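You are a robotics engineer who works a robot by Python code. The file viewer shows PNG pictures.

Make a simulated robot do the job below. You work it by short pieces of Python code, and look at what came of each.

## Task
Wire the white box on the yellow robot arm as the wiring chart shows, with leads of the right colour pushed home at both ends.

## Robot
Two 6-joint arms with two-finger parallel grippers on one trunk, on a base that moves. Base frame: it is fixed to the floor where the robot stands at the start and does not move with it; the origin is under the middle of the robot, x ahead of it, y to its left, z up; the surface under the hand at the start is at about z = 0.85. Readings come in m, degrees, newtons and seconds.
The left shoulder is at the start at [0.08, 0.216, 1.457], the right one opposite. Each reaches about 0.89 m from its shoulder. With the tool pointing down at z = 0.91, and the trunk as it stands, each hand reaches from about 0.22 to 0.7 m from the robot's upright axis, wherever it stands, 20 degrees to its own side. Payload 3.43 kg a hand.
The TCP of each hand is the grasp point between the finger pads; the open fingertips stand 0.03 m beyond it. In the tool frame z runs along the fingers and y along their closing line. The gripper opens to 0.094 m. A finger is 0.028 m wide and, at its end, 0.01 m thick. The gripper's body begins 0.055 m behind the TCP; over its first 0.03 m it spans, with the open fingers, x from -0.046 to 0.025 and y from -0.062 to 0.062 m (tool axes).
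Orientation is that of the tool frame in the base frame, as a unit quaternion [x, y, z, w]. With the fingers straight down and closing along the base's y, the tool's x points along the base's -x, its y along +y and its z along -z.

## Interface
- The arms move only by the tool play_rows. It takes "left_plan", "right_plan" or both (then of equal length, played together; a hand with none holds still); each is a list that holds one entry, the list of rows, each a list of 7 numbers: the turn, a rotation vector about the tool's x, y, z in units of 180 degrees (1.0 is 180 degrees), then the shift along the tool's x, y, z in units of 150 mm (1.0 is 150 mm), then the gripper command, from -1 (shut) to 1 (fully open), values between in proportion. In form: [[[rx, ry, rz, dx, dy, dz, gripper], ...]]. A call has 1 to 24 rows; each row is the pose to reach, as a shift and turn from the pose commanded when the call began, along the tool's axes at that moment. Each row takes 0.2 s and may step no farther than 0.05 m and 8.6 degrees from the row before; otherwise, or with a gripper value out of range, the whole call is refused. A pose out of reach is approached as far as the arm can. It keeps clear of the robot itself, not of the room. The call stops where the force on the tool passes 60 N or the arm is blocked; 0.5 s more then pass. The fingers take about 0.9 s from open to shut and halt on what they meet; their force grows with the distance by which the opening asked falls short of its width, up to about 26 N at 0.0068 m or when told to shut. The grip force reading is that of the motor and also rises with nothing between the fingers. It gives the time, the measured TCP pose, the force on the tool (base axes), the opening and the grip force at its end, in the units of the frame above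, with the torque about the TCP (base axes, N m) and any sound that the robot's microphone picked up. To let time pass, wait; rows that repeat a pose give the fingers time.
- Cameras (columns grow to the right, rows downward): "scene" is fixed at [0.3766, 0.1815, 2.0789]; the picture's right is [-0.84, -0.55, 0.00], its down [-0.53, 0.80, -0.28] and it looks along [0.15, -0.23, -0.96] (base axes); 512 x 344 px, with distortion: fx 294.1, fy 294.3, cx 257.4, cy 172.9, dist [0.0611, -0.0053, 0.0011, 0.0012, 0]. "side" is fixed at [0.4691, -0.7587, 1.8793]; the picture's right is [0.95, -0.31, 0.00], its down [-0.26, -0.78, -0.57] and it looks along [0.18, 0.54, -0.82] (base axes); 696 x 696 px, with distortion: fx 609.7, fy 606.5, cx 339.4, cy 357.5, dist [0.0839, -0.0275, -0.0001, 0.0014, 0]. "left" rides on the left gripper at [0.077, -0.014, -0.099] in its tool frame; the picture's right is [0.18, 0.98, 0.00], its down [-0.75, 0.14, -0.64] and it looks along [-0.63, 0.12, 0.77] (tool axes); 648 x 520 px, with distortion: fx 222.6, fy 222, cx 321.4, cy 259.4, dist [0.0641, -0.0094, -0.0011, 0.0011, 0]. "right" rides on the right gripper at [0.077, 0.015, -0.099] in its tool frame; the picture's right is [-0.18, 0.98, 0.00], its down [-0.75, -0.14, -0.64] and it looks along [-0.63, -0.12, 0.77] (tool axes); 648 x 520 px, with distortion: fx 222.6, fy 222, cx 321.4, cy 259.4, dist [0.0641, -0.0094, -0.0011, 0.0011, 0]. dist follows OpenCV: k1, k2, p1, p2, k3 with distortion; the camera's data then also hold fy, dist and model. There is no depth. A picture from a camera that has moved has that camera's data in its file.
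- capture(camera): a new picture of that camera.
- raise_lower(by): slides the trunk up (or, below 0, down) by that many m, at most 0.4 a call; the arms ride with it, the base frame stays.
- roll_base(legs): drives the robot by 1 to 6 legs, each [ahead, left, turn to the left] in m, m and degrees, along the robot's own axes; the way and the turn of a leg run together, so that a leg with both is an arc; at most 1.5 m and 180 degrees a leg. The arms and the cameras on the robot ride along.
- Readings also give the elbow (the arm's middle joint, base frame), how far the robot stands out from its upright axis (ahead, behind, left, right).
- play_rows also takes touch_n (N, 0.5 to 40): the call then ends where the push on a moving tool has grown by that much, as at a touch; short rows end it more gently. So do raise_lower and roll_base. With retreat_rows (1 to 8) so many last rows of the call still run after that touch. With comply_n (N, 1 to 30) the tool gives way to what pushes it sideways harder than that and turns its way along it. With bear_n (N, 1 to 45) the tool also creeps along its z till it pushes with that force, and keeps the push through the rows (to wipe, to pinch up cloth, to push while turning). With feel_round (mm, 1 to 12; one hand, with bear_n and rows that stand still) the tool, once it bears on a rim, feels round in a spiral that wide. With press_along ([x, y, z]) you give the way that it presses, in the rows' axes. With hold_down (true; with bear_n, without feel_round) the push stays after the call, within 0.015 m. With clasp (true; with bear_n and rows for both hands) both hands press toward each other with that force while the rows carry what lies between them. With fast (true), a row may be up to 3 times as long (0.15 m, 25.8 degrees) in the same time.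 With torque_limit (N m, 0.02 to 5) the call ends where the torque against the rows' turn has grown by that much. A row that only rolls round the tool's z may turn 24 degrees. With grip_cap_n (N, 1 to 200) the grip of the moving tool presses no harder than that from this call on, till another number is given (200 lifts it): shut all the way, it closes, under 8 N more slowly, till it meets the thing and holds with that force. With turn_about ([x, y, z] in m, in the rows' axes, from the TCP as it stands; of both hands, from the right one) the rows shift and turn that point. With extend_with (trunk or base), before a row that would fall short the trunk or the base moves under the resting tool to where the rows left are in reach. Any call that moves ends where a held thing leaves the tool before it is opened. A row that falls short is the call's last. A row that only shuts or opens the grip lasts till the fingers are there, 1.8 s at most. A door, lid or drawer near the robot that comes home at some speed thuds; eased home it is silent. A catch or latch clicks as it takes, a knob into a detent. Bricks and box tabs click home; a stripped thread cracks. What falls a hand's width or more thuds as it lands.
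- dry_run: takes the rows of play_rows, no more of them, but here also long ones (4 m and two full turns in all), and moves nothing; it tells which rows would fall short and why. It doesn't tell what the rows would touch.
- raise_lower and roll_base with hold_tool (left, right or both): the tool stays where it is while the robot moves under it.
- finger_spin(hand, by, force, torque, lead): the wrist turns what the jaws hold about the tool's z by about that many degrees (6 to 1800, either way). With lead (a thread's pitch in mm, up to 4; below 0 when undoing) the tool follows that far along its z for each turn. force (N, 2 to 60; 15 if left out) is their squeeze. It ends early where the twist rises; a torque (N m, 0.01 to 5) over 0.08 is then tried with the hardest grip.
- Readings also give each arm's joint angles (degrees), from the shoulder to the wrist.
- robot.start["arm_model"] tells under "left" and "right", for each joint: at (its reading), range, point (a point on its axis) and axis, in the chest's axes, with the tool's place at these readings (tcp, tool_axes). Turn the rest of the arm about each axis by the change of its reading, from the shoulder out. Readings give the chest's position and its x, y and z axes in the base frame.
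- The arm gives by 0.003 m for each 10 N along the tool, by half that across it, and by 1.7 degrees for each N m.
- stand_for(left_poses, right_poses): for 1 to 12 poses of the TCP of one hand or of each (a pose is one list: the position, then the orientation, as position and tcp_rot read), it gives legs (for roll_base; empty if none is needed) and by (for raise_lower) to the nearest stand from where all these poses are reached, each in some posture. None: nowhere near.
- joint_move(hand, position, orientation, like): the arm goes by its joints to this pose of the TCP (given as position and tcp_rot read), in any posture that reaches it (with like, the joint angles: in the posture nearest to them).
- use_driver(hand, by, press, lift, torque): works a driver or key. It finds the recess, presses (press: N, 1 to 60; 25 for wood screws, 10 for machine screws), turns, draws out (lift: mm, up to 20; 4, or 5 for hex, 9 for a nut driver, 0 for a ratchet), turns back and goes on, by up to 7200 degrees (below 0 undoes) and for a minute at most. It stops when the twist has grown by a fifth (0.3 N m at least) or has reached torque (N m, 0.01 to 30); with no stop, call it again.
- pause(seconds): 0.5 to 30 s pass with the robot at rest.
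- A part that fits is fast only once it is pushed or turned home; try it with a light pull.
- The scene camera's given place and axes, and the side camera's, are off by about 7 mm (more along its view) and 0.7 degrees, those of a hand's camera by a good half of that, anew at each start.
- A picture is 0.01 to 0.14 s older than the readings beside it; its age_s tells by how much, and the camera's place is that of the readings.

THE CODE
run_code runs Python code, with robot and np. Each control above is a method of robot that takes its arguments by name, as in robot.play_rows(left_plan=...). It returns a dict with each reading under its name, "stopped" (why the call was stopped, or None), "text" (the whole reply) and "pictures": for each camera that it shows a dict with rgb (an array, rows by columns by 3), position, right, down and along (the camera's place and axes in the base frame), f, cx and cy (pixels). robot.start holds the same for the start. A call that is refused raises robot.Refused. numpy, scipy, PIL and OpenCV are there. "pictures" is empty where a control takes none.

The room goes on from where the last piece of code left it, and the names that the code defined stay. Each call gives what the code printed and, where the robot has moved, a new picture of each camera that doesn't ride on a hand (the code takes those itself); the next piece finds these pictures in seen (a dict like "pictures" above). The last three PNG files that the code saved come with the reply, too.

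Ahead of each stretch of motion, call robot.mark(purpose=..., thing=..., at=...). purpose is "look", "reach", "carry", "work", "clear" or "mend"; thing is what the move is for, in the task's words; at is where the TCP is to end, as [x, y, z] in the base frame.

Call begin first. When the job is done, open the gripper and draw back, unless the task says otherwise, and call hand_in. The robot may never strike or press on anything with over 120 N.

Request:
begin()

```text
The code runs in /workdir/runs/start0.
t: 0.0
left_position: [0.5488, 0.2389, 0.9995]
left_tcp_rot: [0.0, 1.0, 0.0, 0.0]
left_force: [0.6, 0.7, 0.9]
left_moment: [-0.01, 0.02, -0.01]
left_opening: 0.0939
left_gripper_force: 0.0
left_joint angles: [2.8, 19.9, 0.0, 90.6, 0.0, -110.5, -2.8]
left_elbow: [0.2384, 0.2215, 1.1285]
right_position: [0.4562, -0.2896, 0.9979]
right_tcp_rot: [0.0, 1.0, 0.0, 0.001]
right_force: [-0.6, 0.2, 0.6]
right_moment: [-0.01, -0.01, 0.0]
right_opening: 0.094
right_gripper_force: 0.0
right_joint angles: [11.2, 7.0, 0.0, 108.4, 0.0, -115.2, -11.2]
right_elbow: [0.157, -0.2285, 1.1007]
trunk travel left (down, up): [-0.788, 0.052]
robot x, y, heading: [0.0018, -0.0027, -0.0]
stands out: [0.594, 0.332, 0.304, 0.352]
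chest position: [-0.0004, -0.0, 1.4567]
chest axes: [[1.0, 0.0, -0.0002], [0.0, 1.0, 0.0], [0.0002, 0.0, 1.0]]
at 0 s; pictures: scene, side
```

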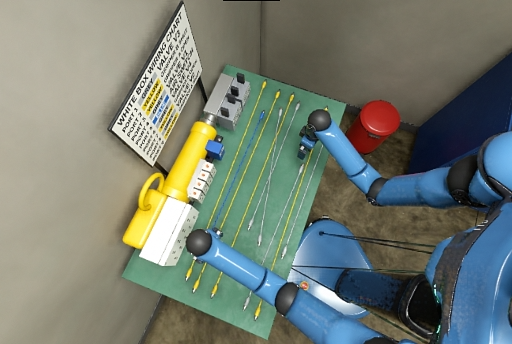

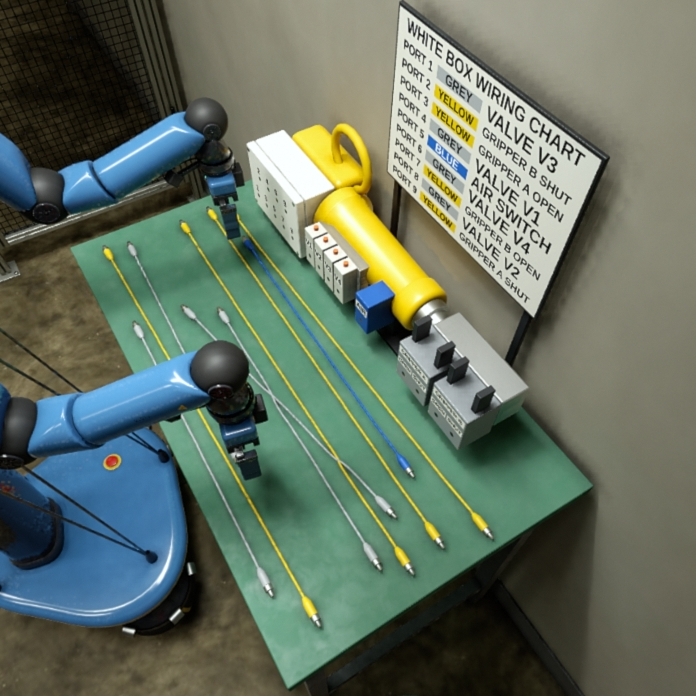

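```python
import numpy as np, cv2, os, json
from PIL import Image
print(os.getcwd())
print(robot.start.keys())
P={}
for c in ['scene','side','left','right']:
    r=robot.capture(camera=c)
    P[c]=r['pictures'][c]
    print(c,{k:v for k,v in P[c].items() if k!='rgb'})
def save(name,img,s=1):
    if s!=1: img=cv2.resize(img,None,fx=s,fy=s,interpolation=cv2.INTER_CUBIC)
    Image.fromarray(img).save(name)
save('left0.png',P['left']['rgb'],2)
save('right0.png',P['right']['rgb'],2)
save('side_chart.png',P['side']['rgb'][0:330,370:620],4)
print(robot.start['arm_model'])
```

```text
/workdir/runs/start0
dict_keys(['stopped', 'text', 't', 'left_position', 'left_tcp_rot', 'left_force', 'left_moment', 'left_opening', 'left_gripper_force', 'left_joint angles', 'left_elbow', 'right_position', 'right_tcp_rot', 'right_force', 'right_moment', 'right_opening', 'right_gripper_force', 'right_joint angles', 'right_elbow', 'trunk travel left (down, up)', 'robot x, y, heading', 'stands out', 'chest position', 'chest axes', 'pictures', 'arm_model'])
scene {'position': array([0.3766, 0.1815, 2.0789]), 'right': array([-0.8372, -0.5469,  0.    ]), 'down': array([-0.5251,  0.8037, -0.28  ]), 'along': array([ 0.1531, -0.2344, -0.96  ]), 'f': 294.1, 'cx': 257.4, 'cy': 172.9, 'fy': 294.3, 'dist': array([ 0.0611, -0.0053,  0.0011,  0.0012,  0.    ]), 'model': 'radial', 'age_s': 0.111}
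side {'position': array([ 0.4691, -0.7587,  1.8793]), 'right': array([ 0.9508, -0.3099,  0.    ]), 'down': array([-0.2557, -0.7844, -0.5651]), 'along': array([ 0.1751,  0.5373, -0.825 ]), 'f': 609.7, 'cx': 339.4, 'cy': 357.5, 'fy': 606.5, 'dist': array([ 0.0839, -0.0275, -0.0001,  0.0014,  0.    ]), 'model': 'radial', 'age_s': 0.062}
left {'position': array([0.4704, 0.2249, 1.0988]), 'right': array([-1.857e-01,  9.826e-01,  7.000e-04]), 'down': array([0.7528, 0.1418, 0.6429]), 'along': array([ 0.6316,  0.1199, -0.766 ]), 'f': 222.6, 'cx': 321.4, 'cy': 259.4, 'fy': 222.0, 'dist': array([ 0.0641, -0.0094, -0.0011,  0.0011,  0.    ]), 'model': 'radial', 'age_s': 0.028}
right {'position': array([ 0.3803, -0.2755,  1.0981]), 'right': array([ 1.849e-01,  9.828e-01, -9.000e-04]), 'down': array([ 0.7512, -0.1408,  0.6449]), 'along': array([ 0.6336, -0.1199, -0.7643]), 'f': 222.6, 'cx': 321.4, 'cy': 259.4, 'fy': 222.0, 'dist': array([ 0.0641, -0.0094, -0.0011,  0.0011,  0.    ]), 'model': 'radial', 'age_s': 0.052}
{'left': {'at': [2.82, 19.93, 0.0, 90.55, 0.0, -110.48, -2.82], 'range': [[-107.0, 107.0], [-66.0, 124.0], [0.0, 0.0], [2.0, 147.0], [-164.0, 164.0], [-115.0, 115.0], [-172.0, 172.0]], 'point': [[0.0796, 0.2156, 0.1021], [0.0797, 0.2156, 0.0002], [0.1167, 0.2175, -0.102], [0.2379, 0.2234, -0.3278], [0.3459, 0.2288, -0.3269], [0.548, 0.2387, -0.2513], [0.548, 0.2387, -0.3213]], 'axis': [[-0.0002, 0.0, 1.0], [0.0492, -0.9988, 0.0], [0.0, 0.0, 0.0], [0.0492, -0.9988, 0.0], [-0.9355, -0.0461, -0.3502], [0.0492, -0.9988, 0.0], [-0.0003, 0.0, 1.0]], 'slides': [False, False, False, False, False, False, False], 'tcp': [0.548, 0.2387, -0.4563], 'tool_axes': [[-1.0, -0.0001, -0.0003], [-0.0001, 1.0, 0.0], [0.0003, 0.0, -1.0]]}, 'right': {'at': [11.22, 6.96, 0.0, 108.4, 0.0, -115.17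, -11.2], 'range': [[-107.0, 107.0], [-66.0, 124.0], [0.0, 0.0], [2.0, 147.0], [-164.0, 164.0], [-115.0, 115.0], [-172.0, 172.0]], 'point': [[0.0796, -0.2156, 0.1021], [0.0797, -0.2156, 0.0002], [0.0926, -0.2182, -0.1077], [0.1589, -0.2313, -0.355], [0.2645, -0.2523, -0.3449], [0.4559, -0.2902, -0.2524], [0.4561, -0.2903, -0.3224]], 'axis': [[0.0002, 0.0, -1.0], [-0.1945, -0.9809, 0.0], [0.0, 0.0, 0.0], [-0.1945, -0.9809, 0.0], [0.8862, -0.1758, 0.4286], [-0.1945, -0.9809, -0.0001], [0.0036, -0.0006, -1.0]], 'slides': [False, False, False, False, False, False, False], 'tcp': [0.4566, -0.2904, -0.4574], 'tool_axes': [[-1.0, 0.0003, -0.0036], [0.0003, 1.0, -0.0006], [0.0036, -0.0006, -1.0]]}}
at 0 s; pictures: left0.png, right0.png, side_chart.png
```

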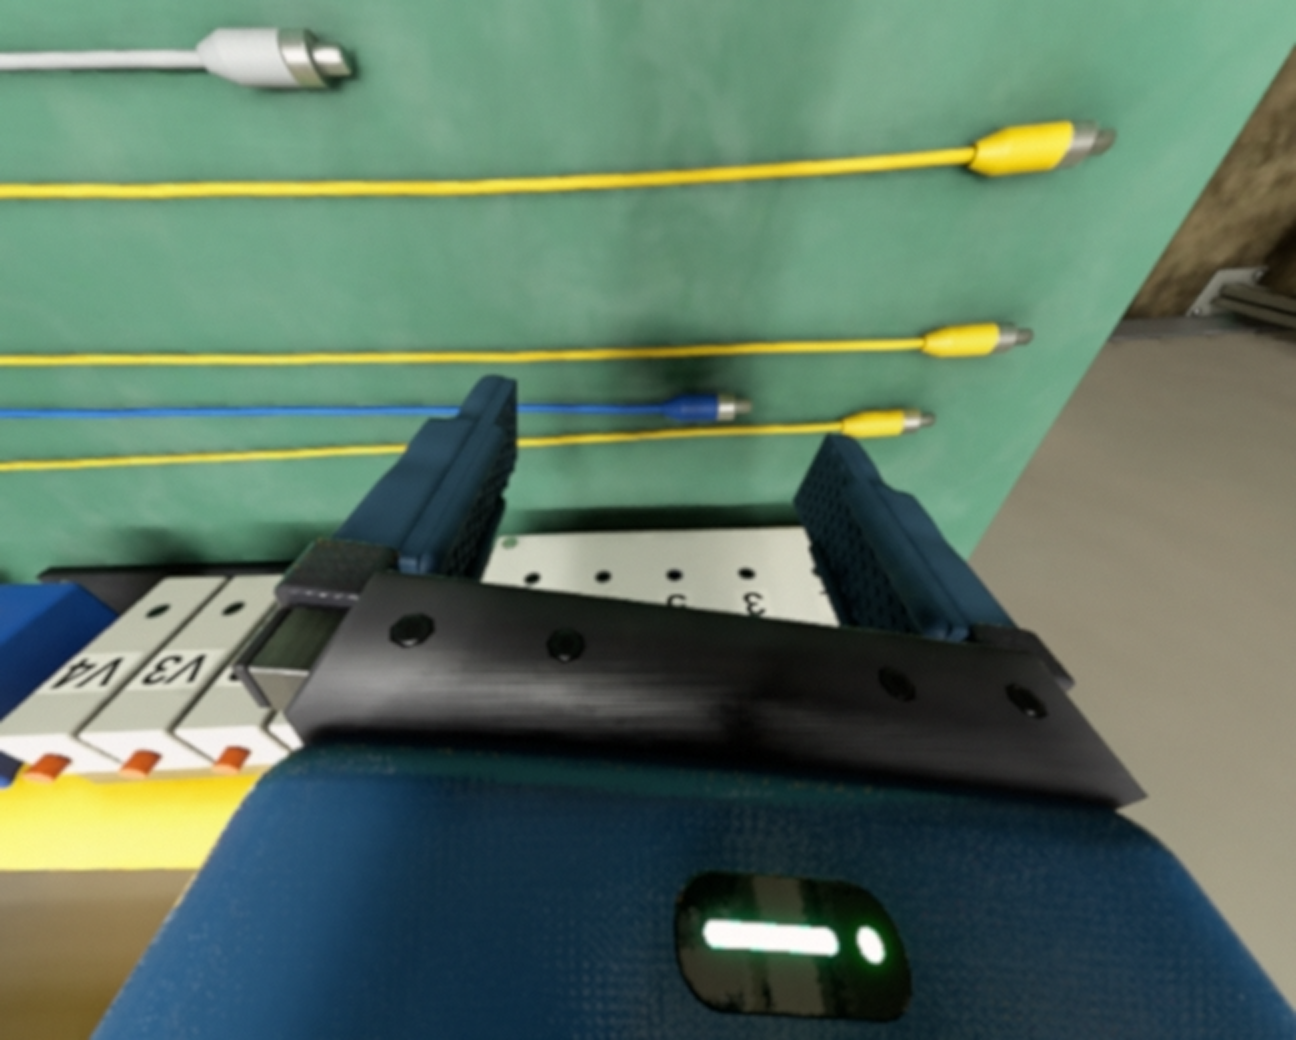

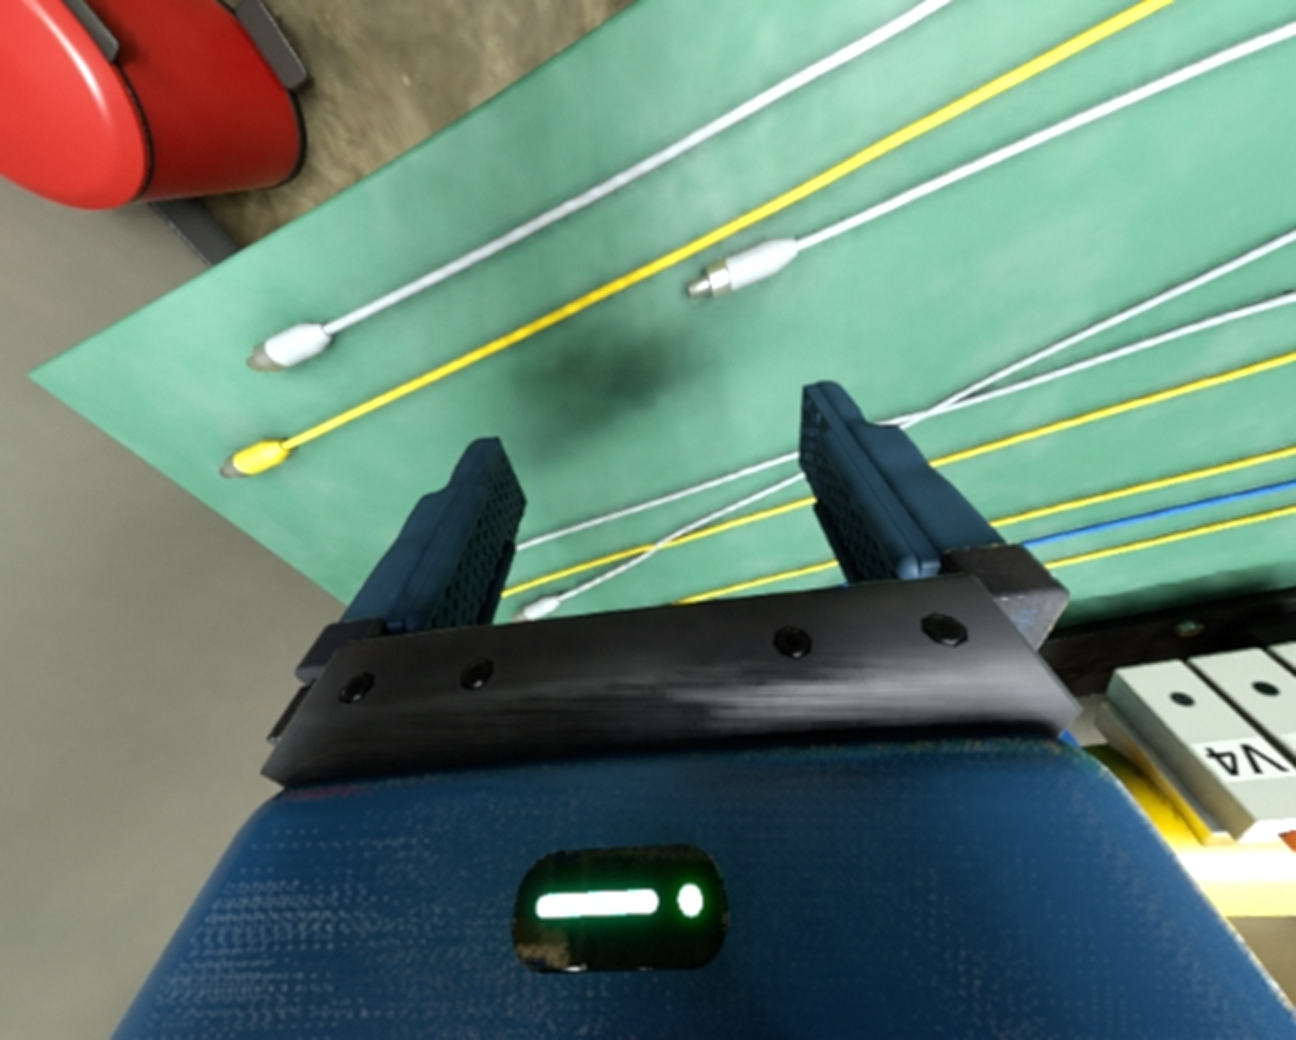

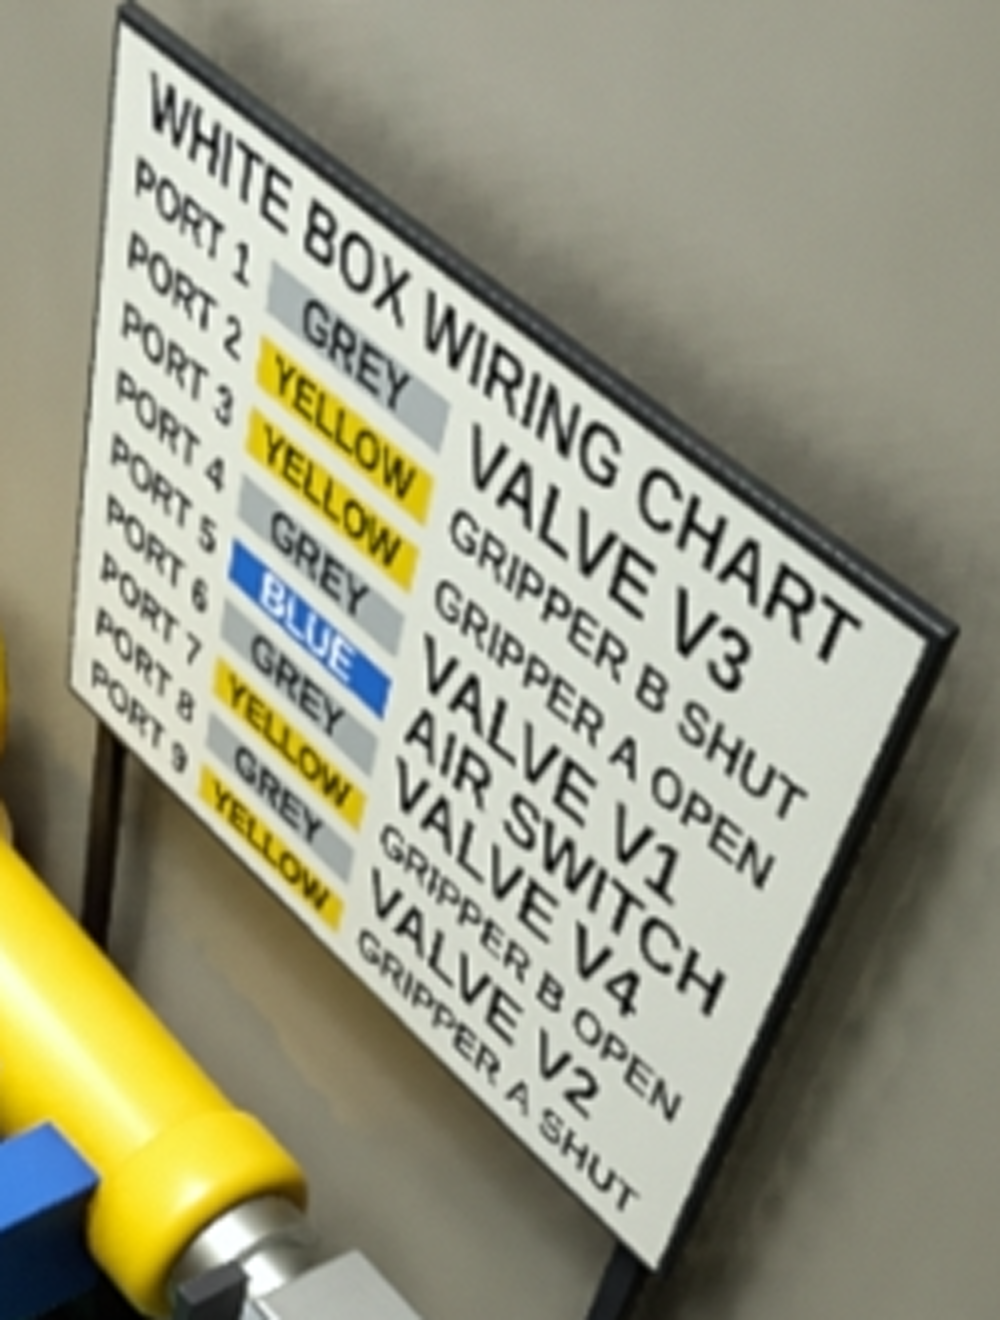

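```python
save('a.png',P['side']['rgb'][110:340,220:420],5)
save('b.png',P['side']['rgb'][270:470,340:540],5)
save('c.png',P['scene']['rgb'][40:344,100:380],4)
```

```text
at 0 s; pictures: a.png, b.png, c.png
```

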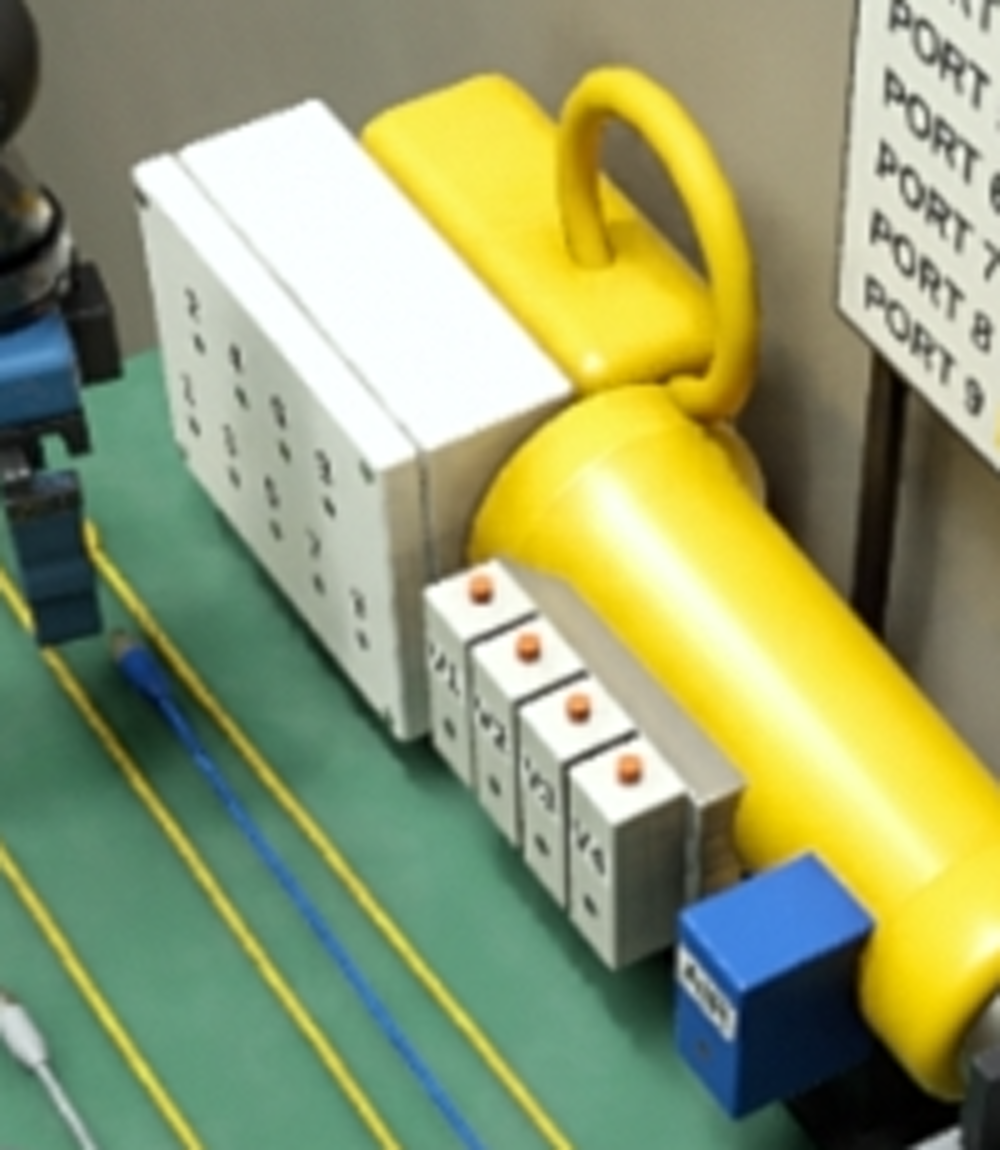

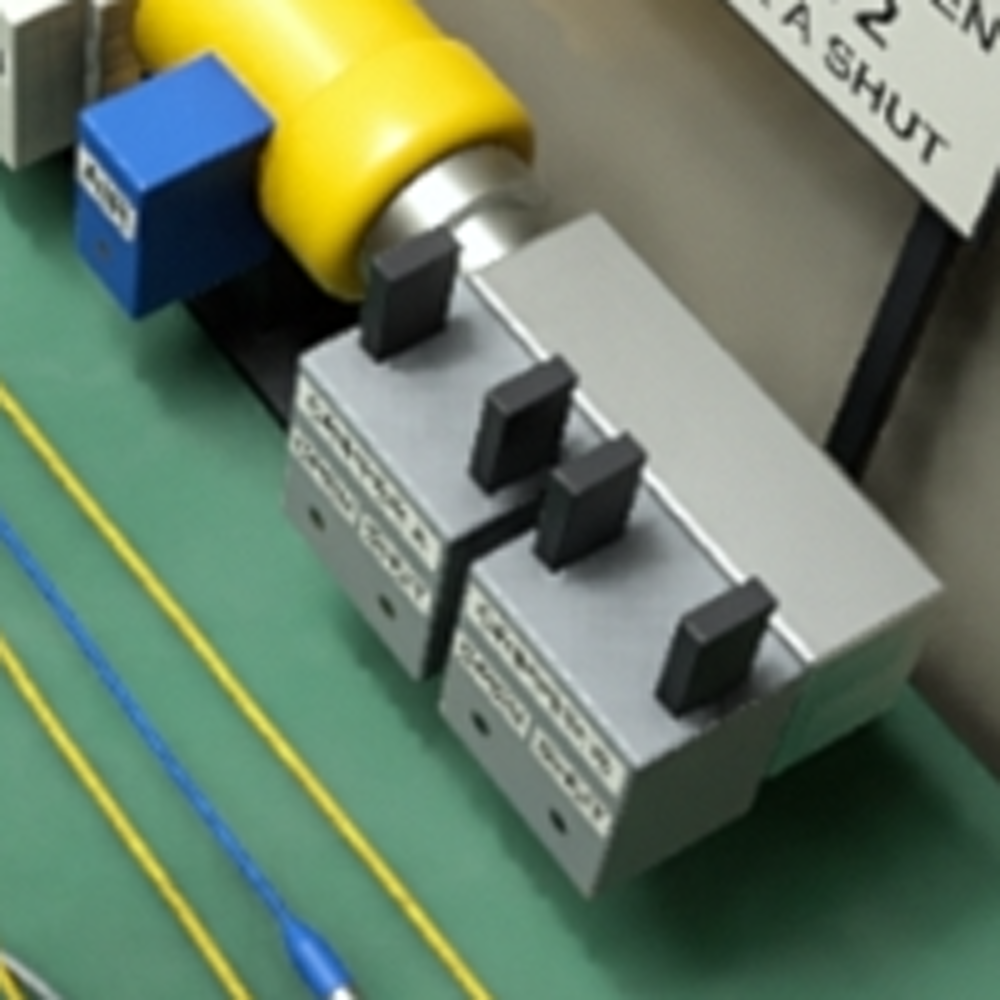

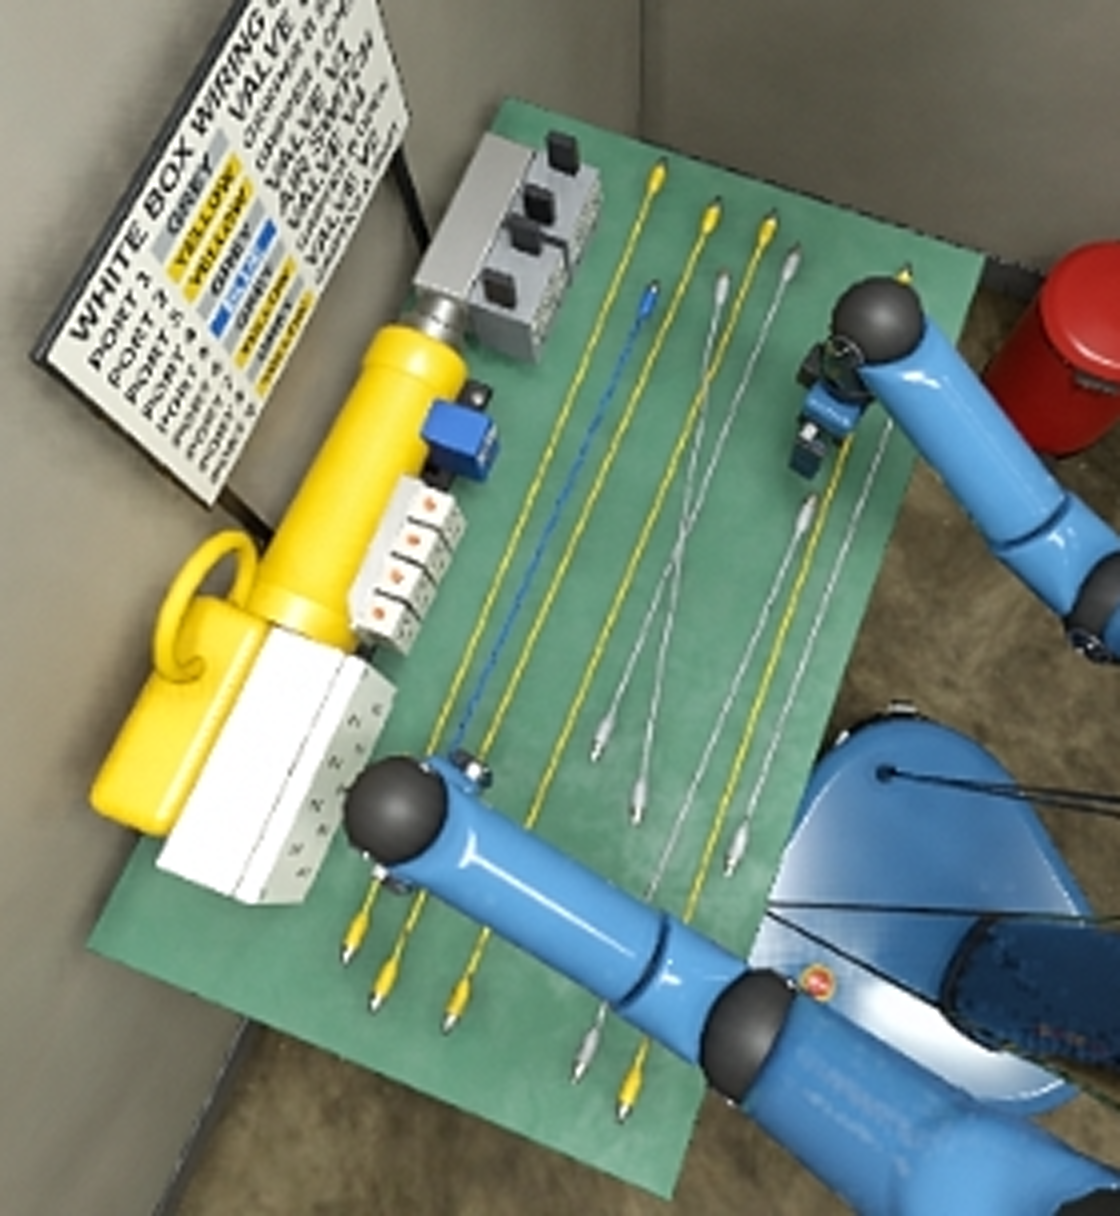

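```python
from scipy.spatial.transform import Rotation as Rot
from scipy.optimize import least_squares
np.set_printoptions(precision=4,suppress=True,linewidth=160)
def Kof(p): return np.array([[p['f'],0,p['cx']],[0,p['fy'],p['cy']],[0,0,1.]])
def Rof(p):
    M=np.array([p['right'],p['down'],p['along']],float).T
    U,_,Vt=np.linalg.svd(M); return U@Vt
def undist(p,uv):
    uv=np.array(uv,float).reshape(-1,1,2)
    return cv2.undistortPointsIter(uv,Kof(p),np.array(p['dist'],float),None,None,(3,50,1e-9)).reshape(-1,2) if hasattr(cv2,'undistortPointsIter') else cv2.undistortPoints(uv,Kof(p),np.array(p['dist'],float)).reshape(-1,2)
def ray(p,uv):
    n=undist(p,uv)[0]; d=Rof(p)@np.array([n[0],n[1],1.]); return np.array(p['position'],float),d/np.linalg.norm(d)
def proj(p,X):
    X=np.array(X,float).reshape(-1,3); c=(X-p['position'])@Rof(p)
    x=c[:,0]/c[:,2]; y=c[:,1]/c[:,2]; k1,k2,p1,p2,k3=p['dist']; r2=x*x+y*y
    f=1+k1*r2+k2*r2*r2+k3*r2**3
    xd=x*f+2*p1*x*y+p2*(r2+2*x*x); yd=y*f+p1*(r2+2*y*y)+2*p2*x*y
    return np.c_[p['f']*xd+p['cx'],p['fy']*yd+p['cy']]
def onz(p,uv,z):
    o,d=ray(p,uv); return o+d*(z-o[2])/d[2]
def onplane(p,uv,X0,n):
    o,d=ray(p,uv); return o+d*((np.array(X0)-o)@n)/(d@n)
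def tri(obs):
    A=np.zeros((3,3));b=np.zeros(3)
    rs=[ray(p,uv) for p,uv in obs]
    for o,d in rs:
        M=np.eye(3)-np.outer(d,d);A+=M;b+=M@o
    X=np.linalg.solve(A,b)
    return X,[round(float(np.linalg.norm(np.cross(X-o,d)))*1000,1) for o,d in rs]
def crop(img,x0,y0,x1,y1,s,step=10,pts=None):
    c=cv2.resize(np.ascontiguousarray(img[y0:y1,x0:x1]),None,fx=s,fy=s,interpolation=cv2.INTER_CUBIC)
    for x in range((x0//step+1)*step,x1,step):
        X=int((x-x0+.5)*s); cv2.line(c,(X,0),(X,8),(255,0,0),1); 
        if x%(2*step)==0: cv2.putText(c,str(x),(X-12,20),0,0.4,(255,0,0),1)
    for y in range((y0//step+1)*step,y1,step):
        Y=int((y-y0+.5)*s); cv2.line(c,(0,Y),(8,Y),(255,0,0),1)
        if y%(2*step)==0: cv2.putText(c,str(y),(10,Y+4),0,0.4,(255,0,0),1)
    if pts is not None:
        for u,v in pts:
            cv2.drawMarker(c,(int(round((u-x0+.5)*s-.5)),int(round((v-y0+.5)*s-.5))),(255,0,255),cv2.MARKER_CROSS,7,1)
    return c
def sa(x,y): return (220+(x+.5)/5-.5,110+(y+.5)/5-.5)
def sb(x,y): return (340+(x+.5)/5-.5,270+(y+.5)/5-.5)
def sc(x,y): return (100+(x+.5)/4-.5,40+(y+.5)/4-.5)
def h2(x,y): return ((x+.5)/2-.5,(y+.5)/2-.5)
S,C,L,R=P['side'],P['scene'],P['left'],P['right']
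print('corner near right',tri([(S,(290,689)),(C,sc(985,258)),(R,h2(28,375))]))
print('corner far right',tri([(S,(593,486)),(C,sc(507,97))]))
print('corner near left',tri([(S,(71,247)),(C,sc(670,1197))]))
print('box top front left',tri([(S,sa(133,168)),(C,sc(255,903))]))
print('box top front right',tri([(S,sa(385,470)),(C,sc(357,657))]))
print('box bot front right',tri([(S,sa(400,742)),(C,sc(396,686))]))
print('V4 button',tri([(S,sa(629,767)),(C,sc(430,505)),(L,h2(47,770))]))
print('V3 button',tri([(S,sa(579,706)),(C,sc(414,540)),(L,h2(140,765))]))
print('V2 button',tri([(S,sa(528,646)),(C,sc(397,576)),(L,h2(232,761))]))
print('V4',tri([(S,sa(591,905)),(L,h2(157,610)),(R,h2(1181,699))]))
print('V3',tri([(S,sa(542,845)),(L,h2(233,608)),(R,h2(1266,688))]))
for n,a,b in [(9,(362,639),(532,578)),(7,(318,583),(603,576)),(5,(276,530),(674,575)),(3,(234,477),(746,573))]:
    print(n,tri([(S,sa(*a)),(L,h2(*b))]))
print('yellow tip',tri([(S,(321,626)),(R,h2(222,469))]))
print('grey tip',tri([(S,(272,596)),(R,h2(250,362))]))
print('grey tip2',tri([(C,sc(814,495)),(R,h2(687,291))]))
print('ytipL',tri([(C,sc(448,1028)),(L,h2(1114,137)),(S,(183,221))]))
```

```text
corner near right (array([ 0.424 , -0.6271,  0.8436]), [10.7, 12.7, 3.0])
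corner far right (array([ 1.006 , -0.4929,  0.8624]), [11.9, 11.9])
corner near left (array([0.1971, 0.3931, 0.8532]), [0.8, 0.8])
box top front left (array([0.6261, 0.365 , 1.0574]), [0.8, 0.8])
box top front right (array([0.6792, 0.1575, 1.0535]), [0.5, 0.5])
box bot front right (array([0.6751, 0.1562, 0.9019]), [0.8, 0.8])
V4 button (array([0.7284, 0.0084, 1.0119]), [5.3, 8.8, 5.3])
V3 button (array([0.7202, 0.0451, 1.0117]), [5.2, 8.9, 5.5])
V2 button (array([0.7117, 0.0825, 1.012 ]), [4.6, 8.6, 5.8])
V4 (array([0.7162, 0.0065, 0.9404]), [2.8, 3.5, 3.4])
V3 (array([0.7076, 0.0441, 0.9404]), [2.3, 3.1, 3.4])
9 (array([0.6713, 0.1983, 0.9242]), [1.4, 1.4])
7 (array([0.6624, 0.2382, 0.9239]), [1.3, 1.3])
5 (array([0.6539, 0.278 , 0.9233]), [0.7, 0.7])
3 (array([0.6447, 0.3181, 0.9228]), [0.5, 0.5])
yellow tip (array([ 0.4977, -0.5649,  0.8552]), [5.1, 5.1])
grey tip (array([ 0.4385, -0.4981,  0.8556]), [3.1, 3.1])
grey tip2 (array([ 0.4333, -0.263 ,  0.8633]), [6.1, 6.1])
ytipL (array([0.4494, 0.3885, 0.8725]), [1.7, 7.7, 7.5])
at 0 s; pictures: none, as the robot has not moved
```

```python
a=crop(L['rgb'],80,0,200,60,8); b=crop(L['rgb'],460,40,580,100,8); c=crop(L['rgb'],440,140,560,230,8)
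save('a.png',np.vstack([a,b,c]))
a=crop(R['rgb'],320,100,440,160,8); b=crop(R['rgb'],90,150,210,250,8)
save('b.png',np.vstack([a,b]))
save('c.png',crop(S['rgb'],240,440,510,640,5))
```

```text
at 0 s; pictures: a.png, b.png, c.png
```

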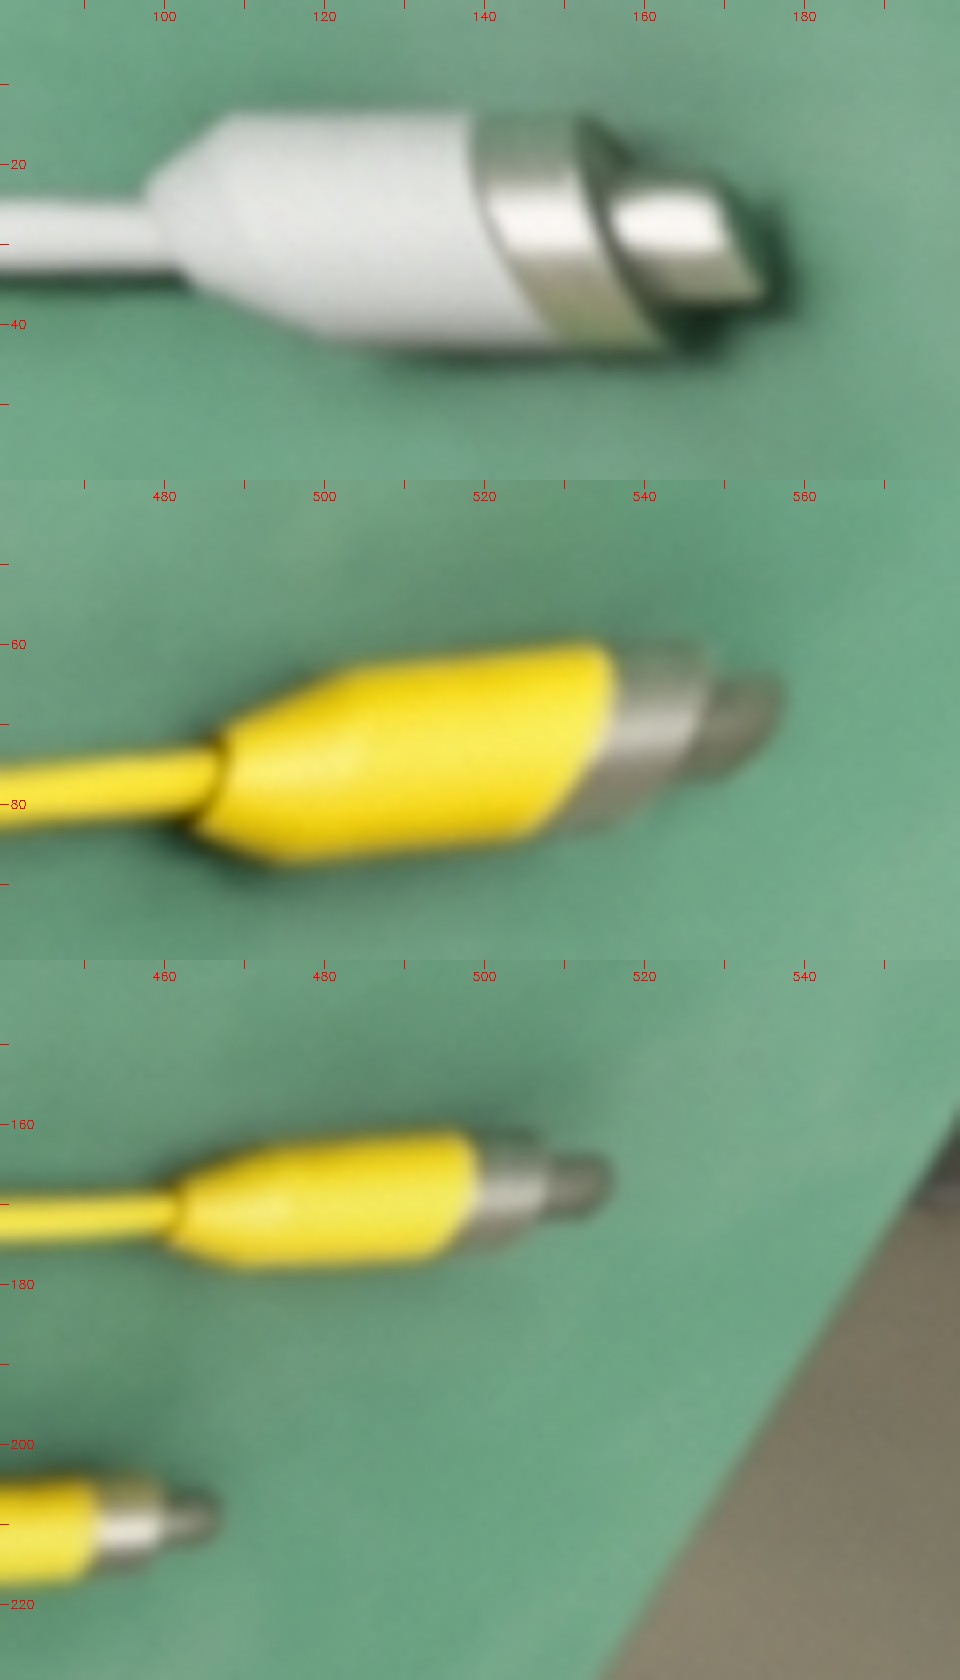

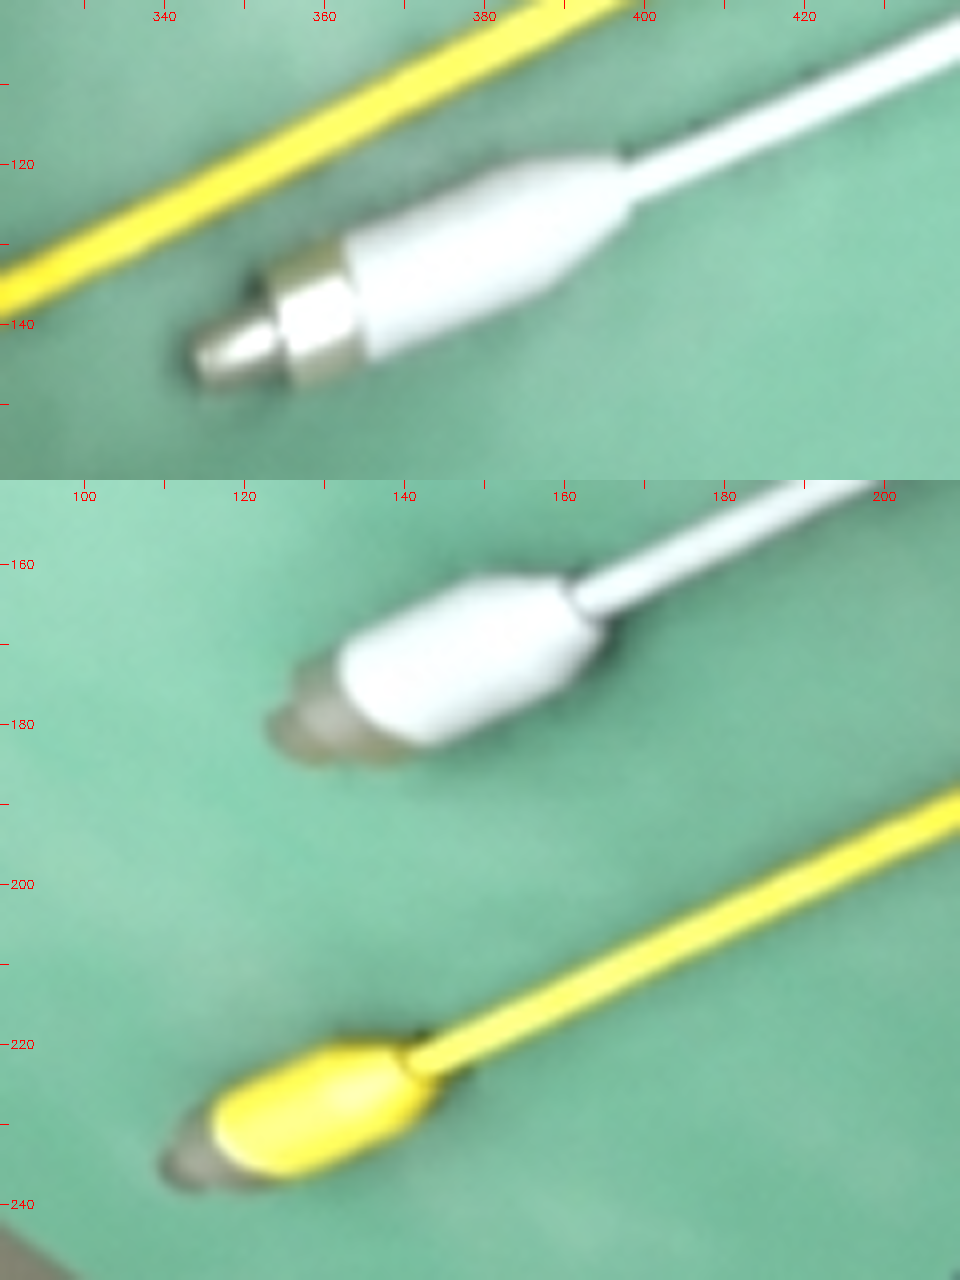

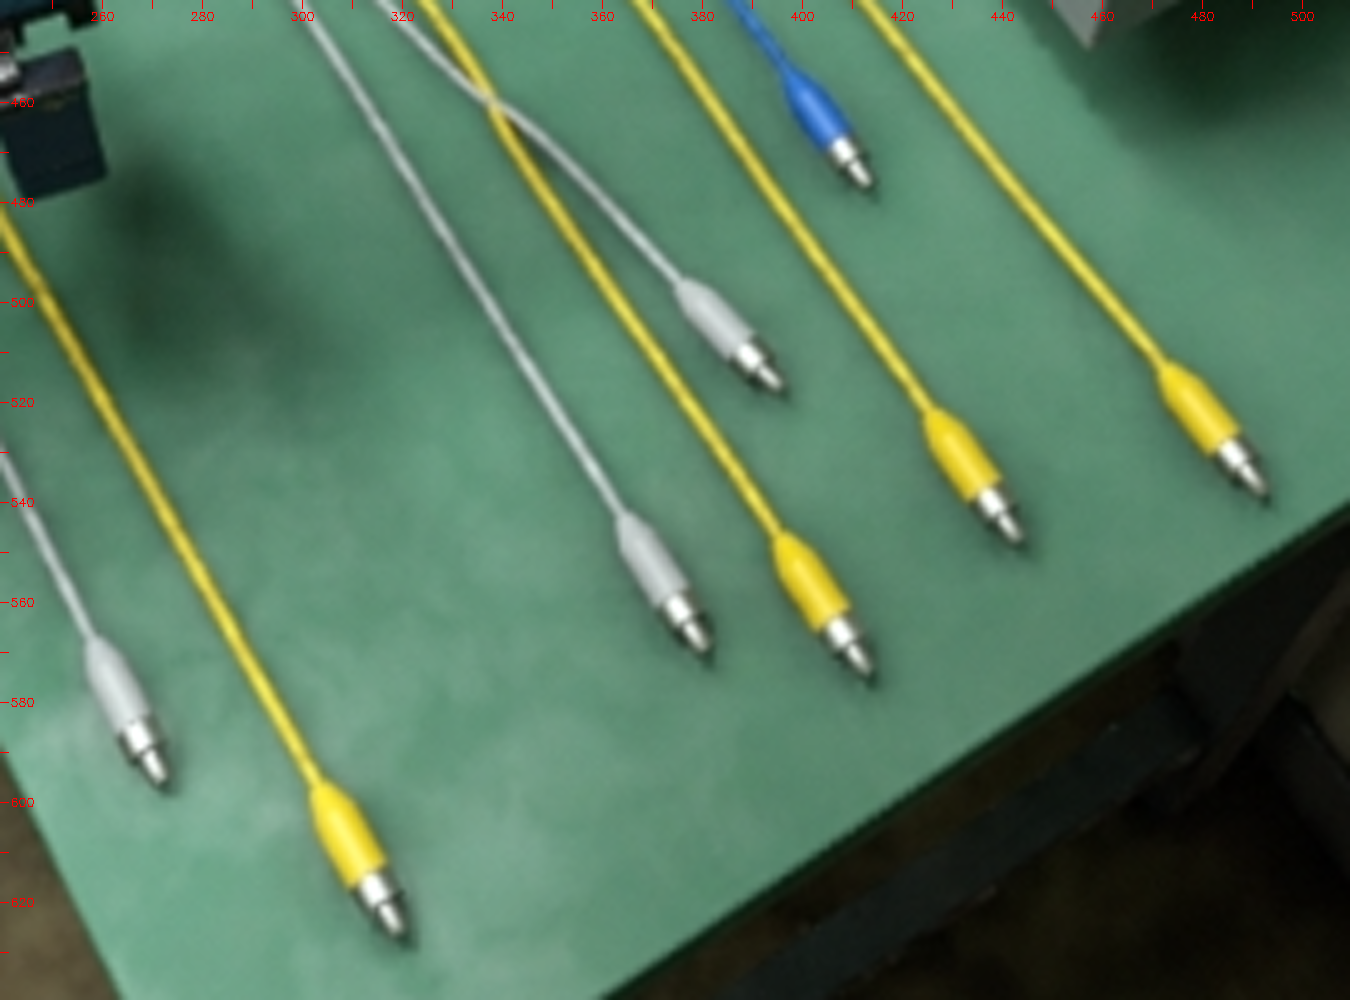

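```python
save('a.png',crop(S['rgb'],90,190,270,350,7))
save('b.png',crop(S['rgb'],245,160,380,330,8))
save('c.png',crop(C['rgb'],170,200,310,330,8))
```

```text
at 0 s; pictures: a.png, b.png, c.png
```

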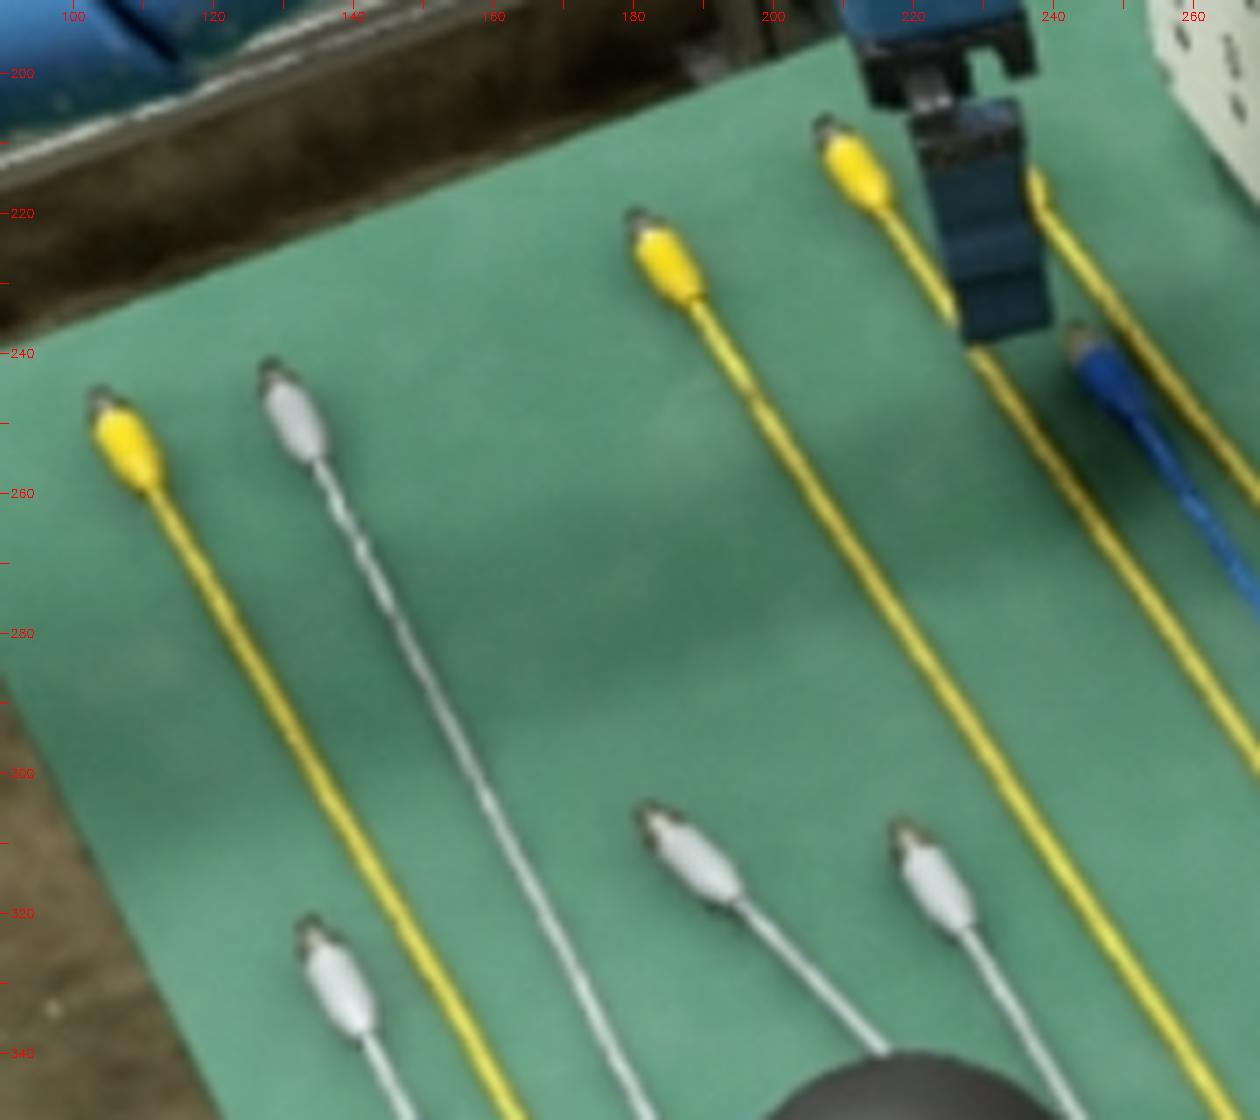

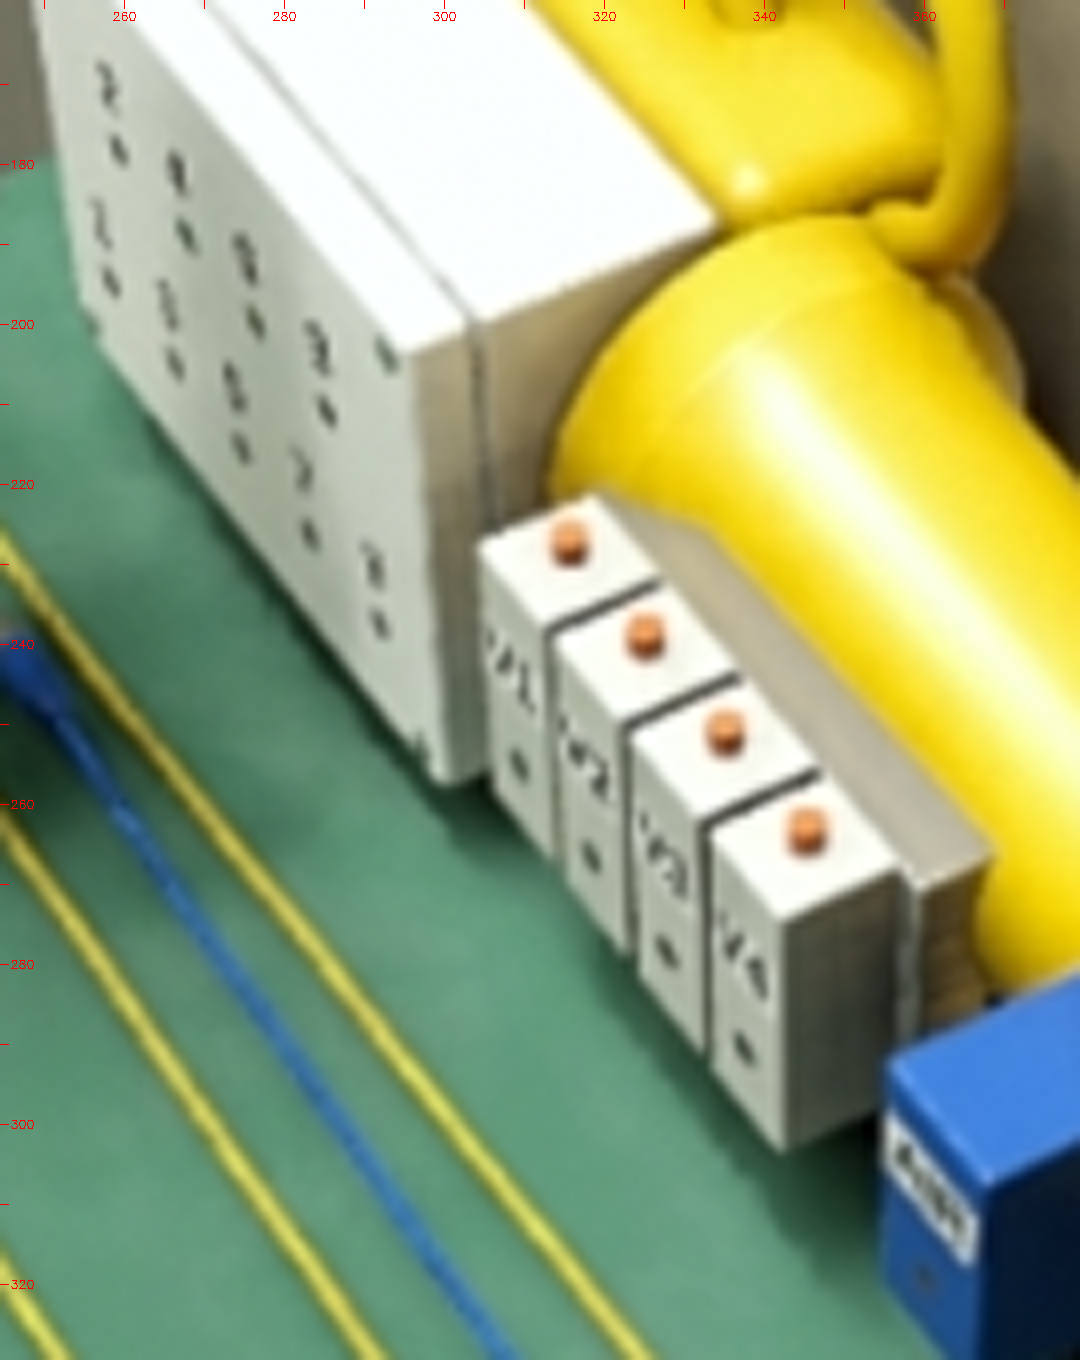

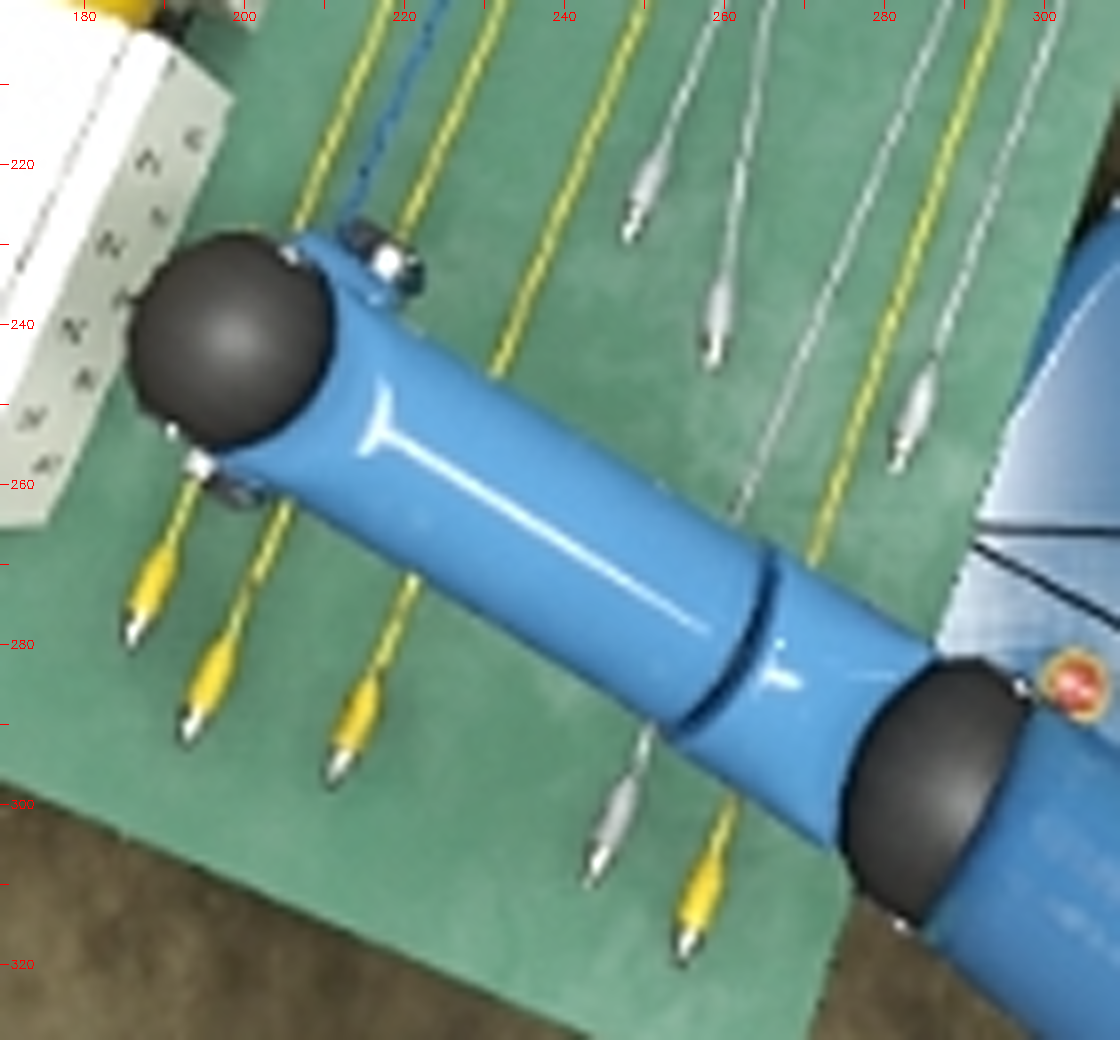

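```python
save('a.png',crop(C['rgb'],215,60,355,190,8))
save('b.png',np.vstack([crop(L['rgb'],240,255,420,320,7),crop(L['rgb'],0,275,180,400,7)]))
save('c.png',crop(S['rgb'],390,340,480,450,10))
```

```text
at 0 s; pictures: a.png, b.png, c.png
```

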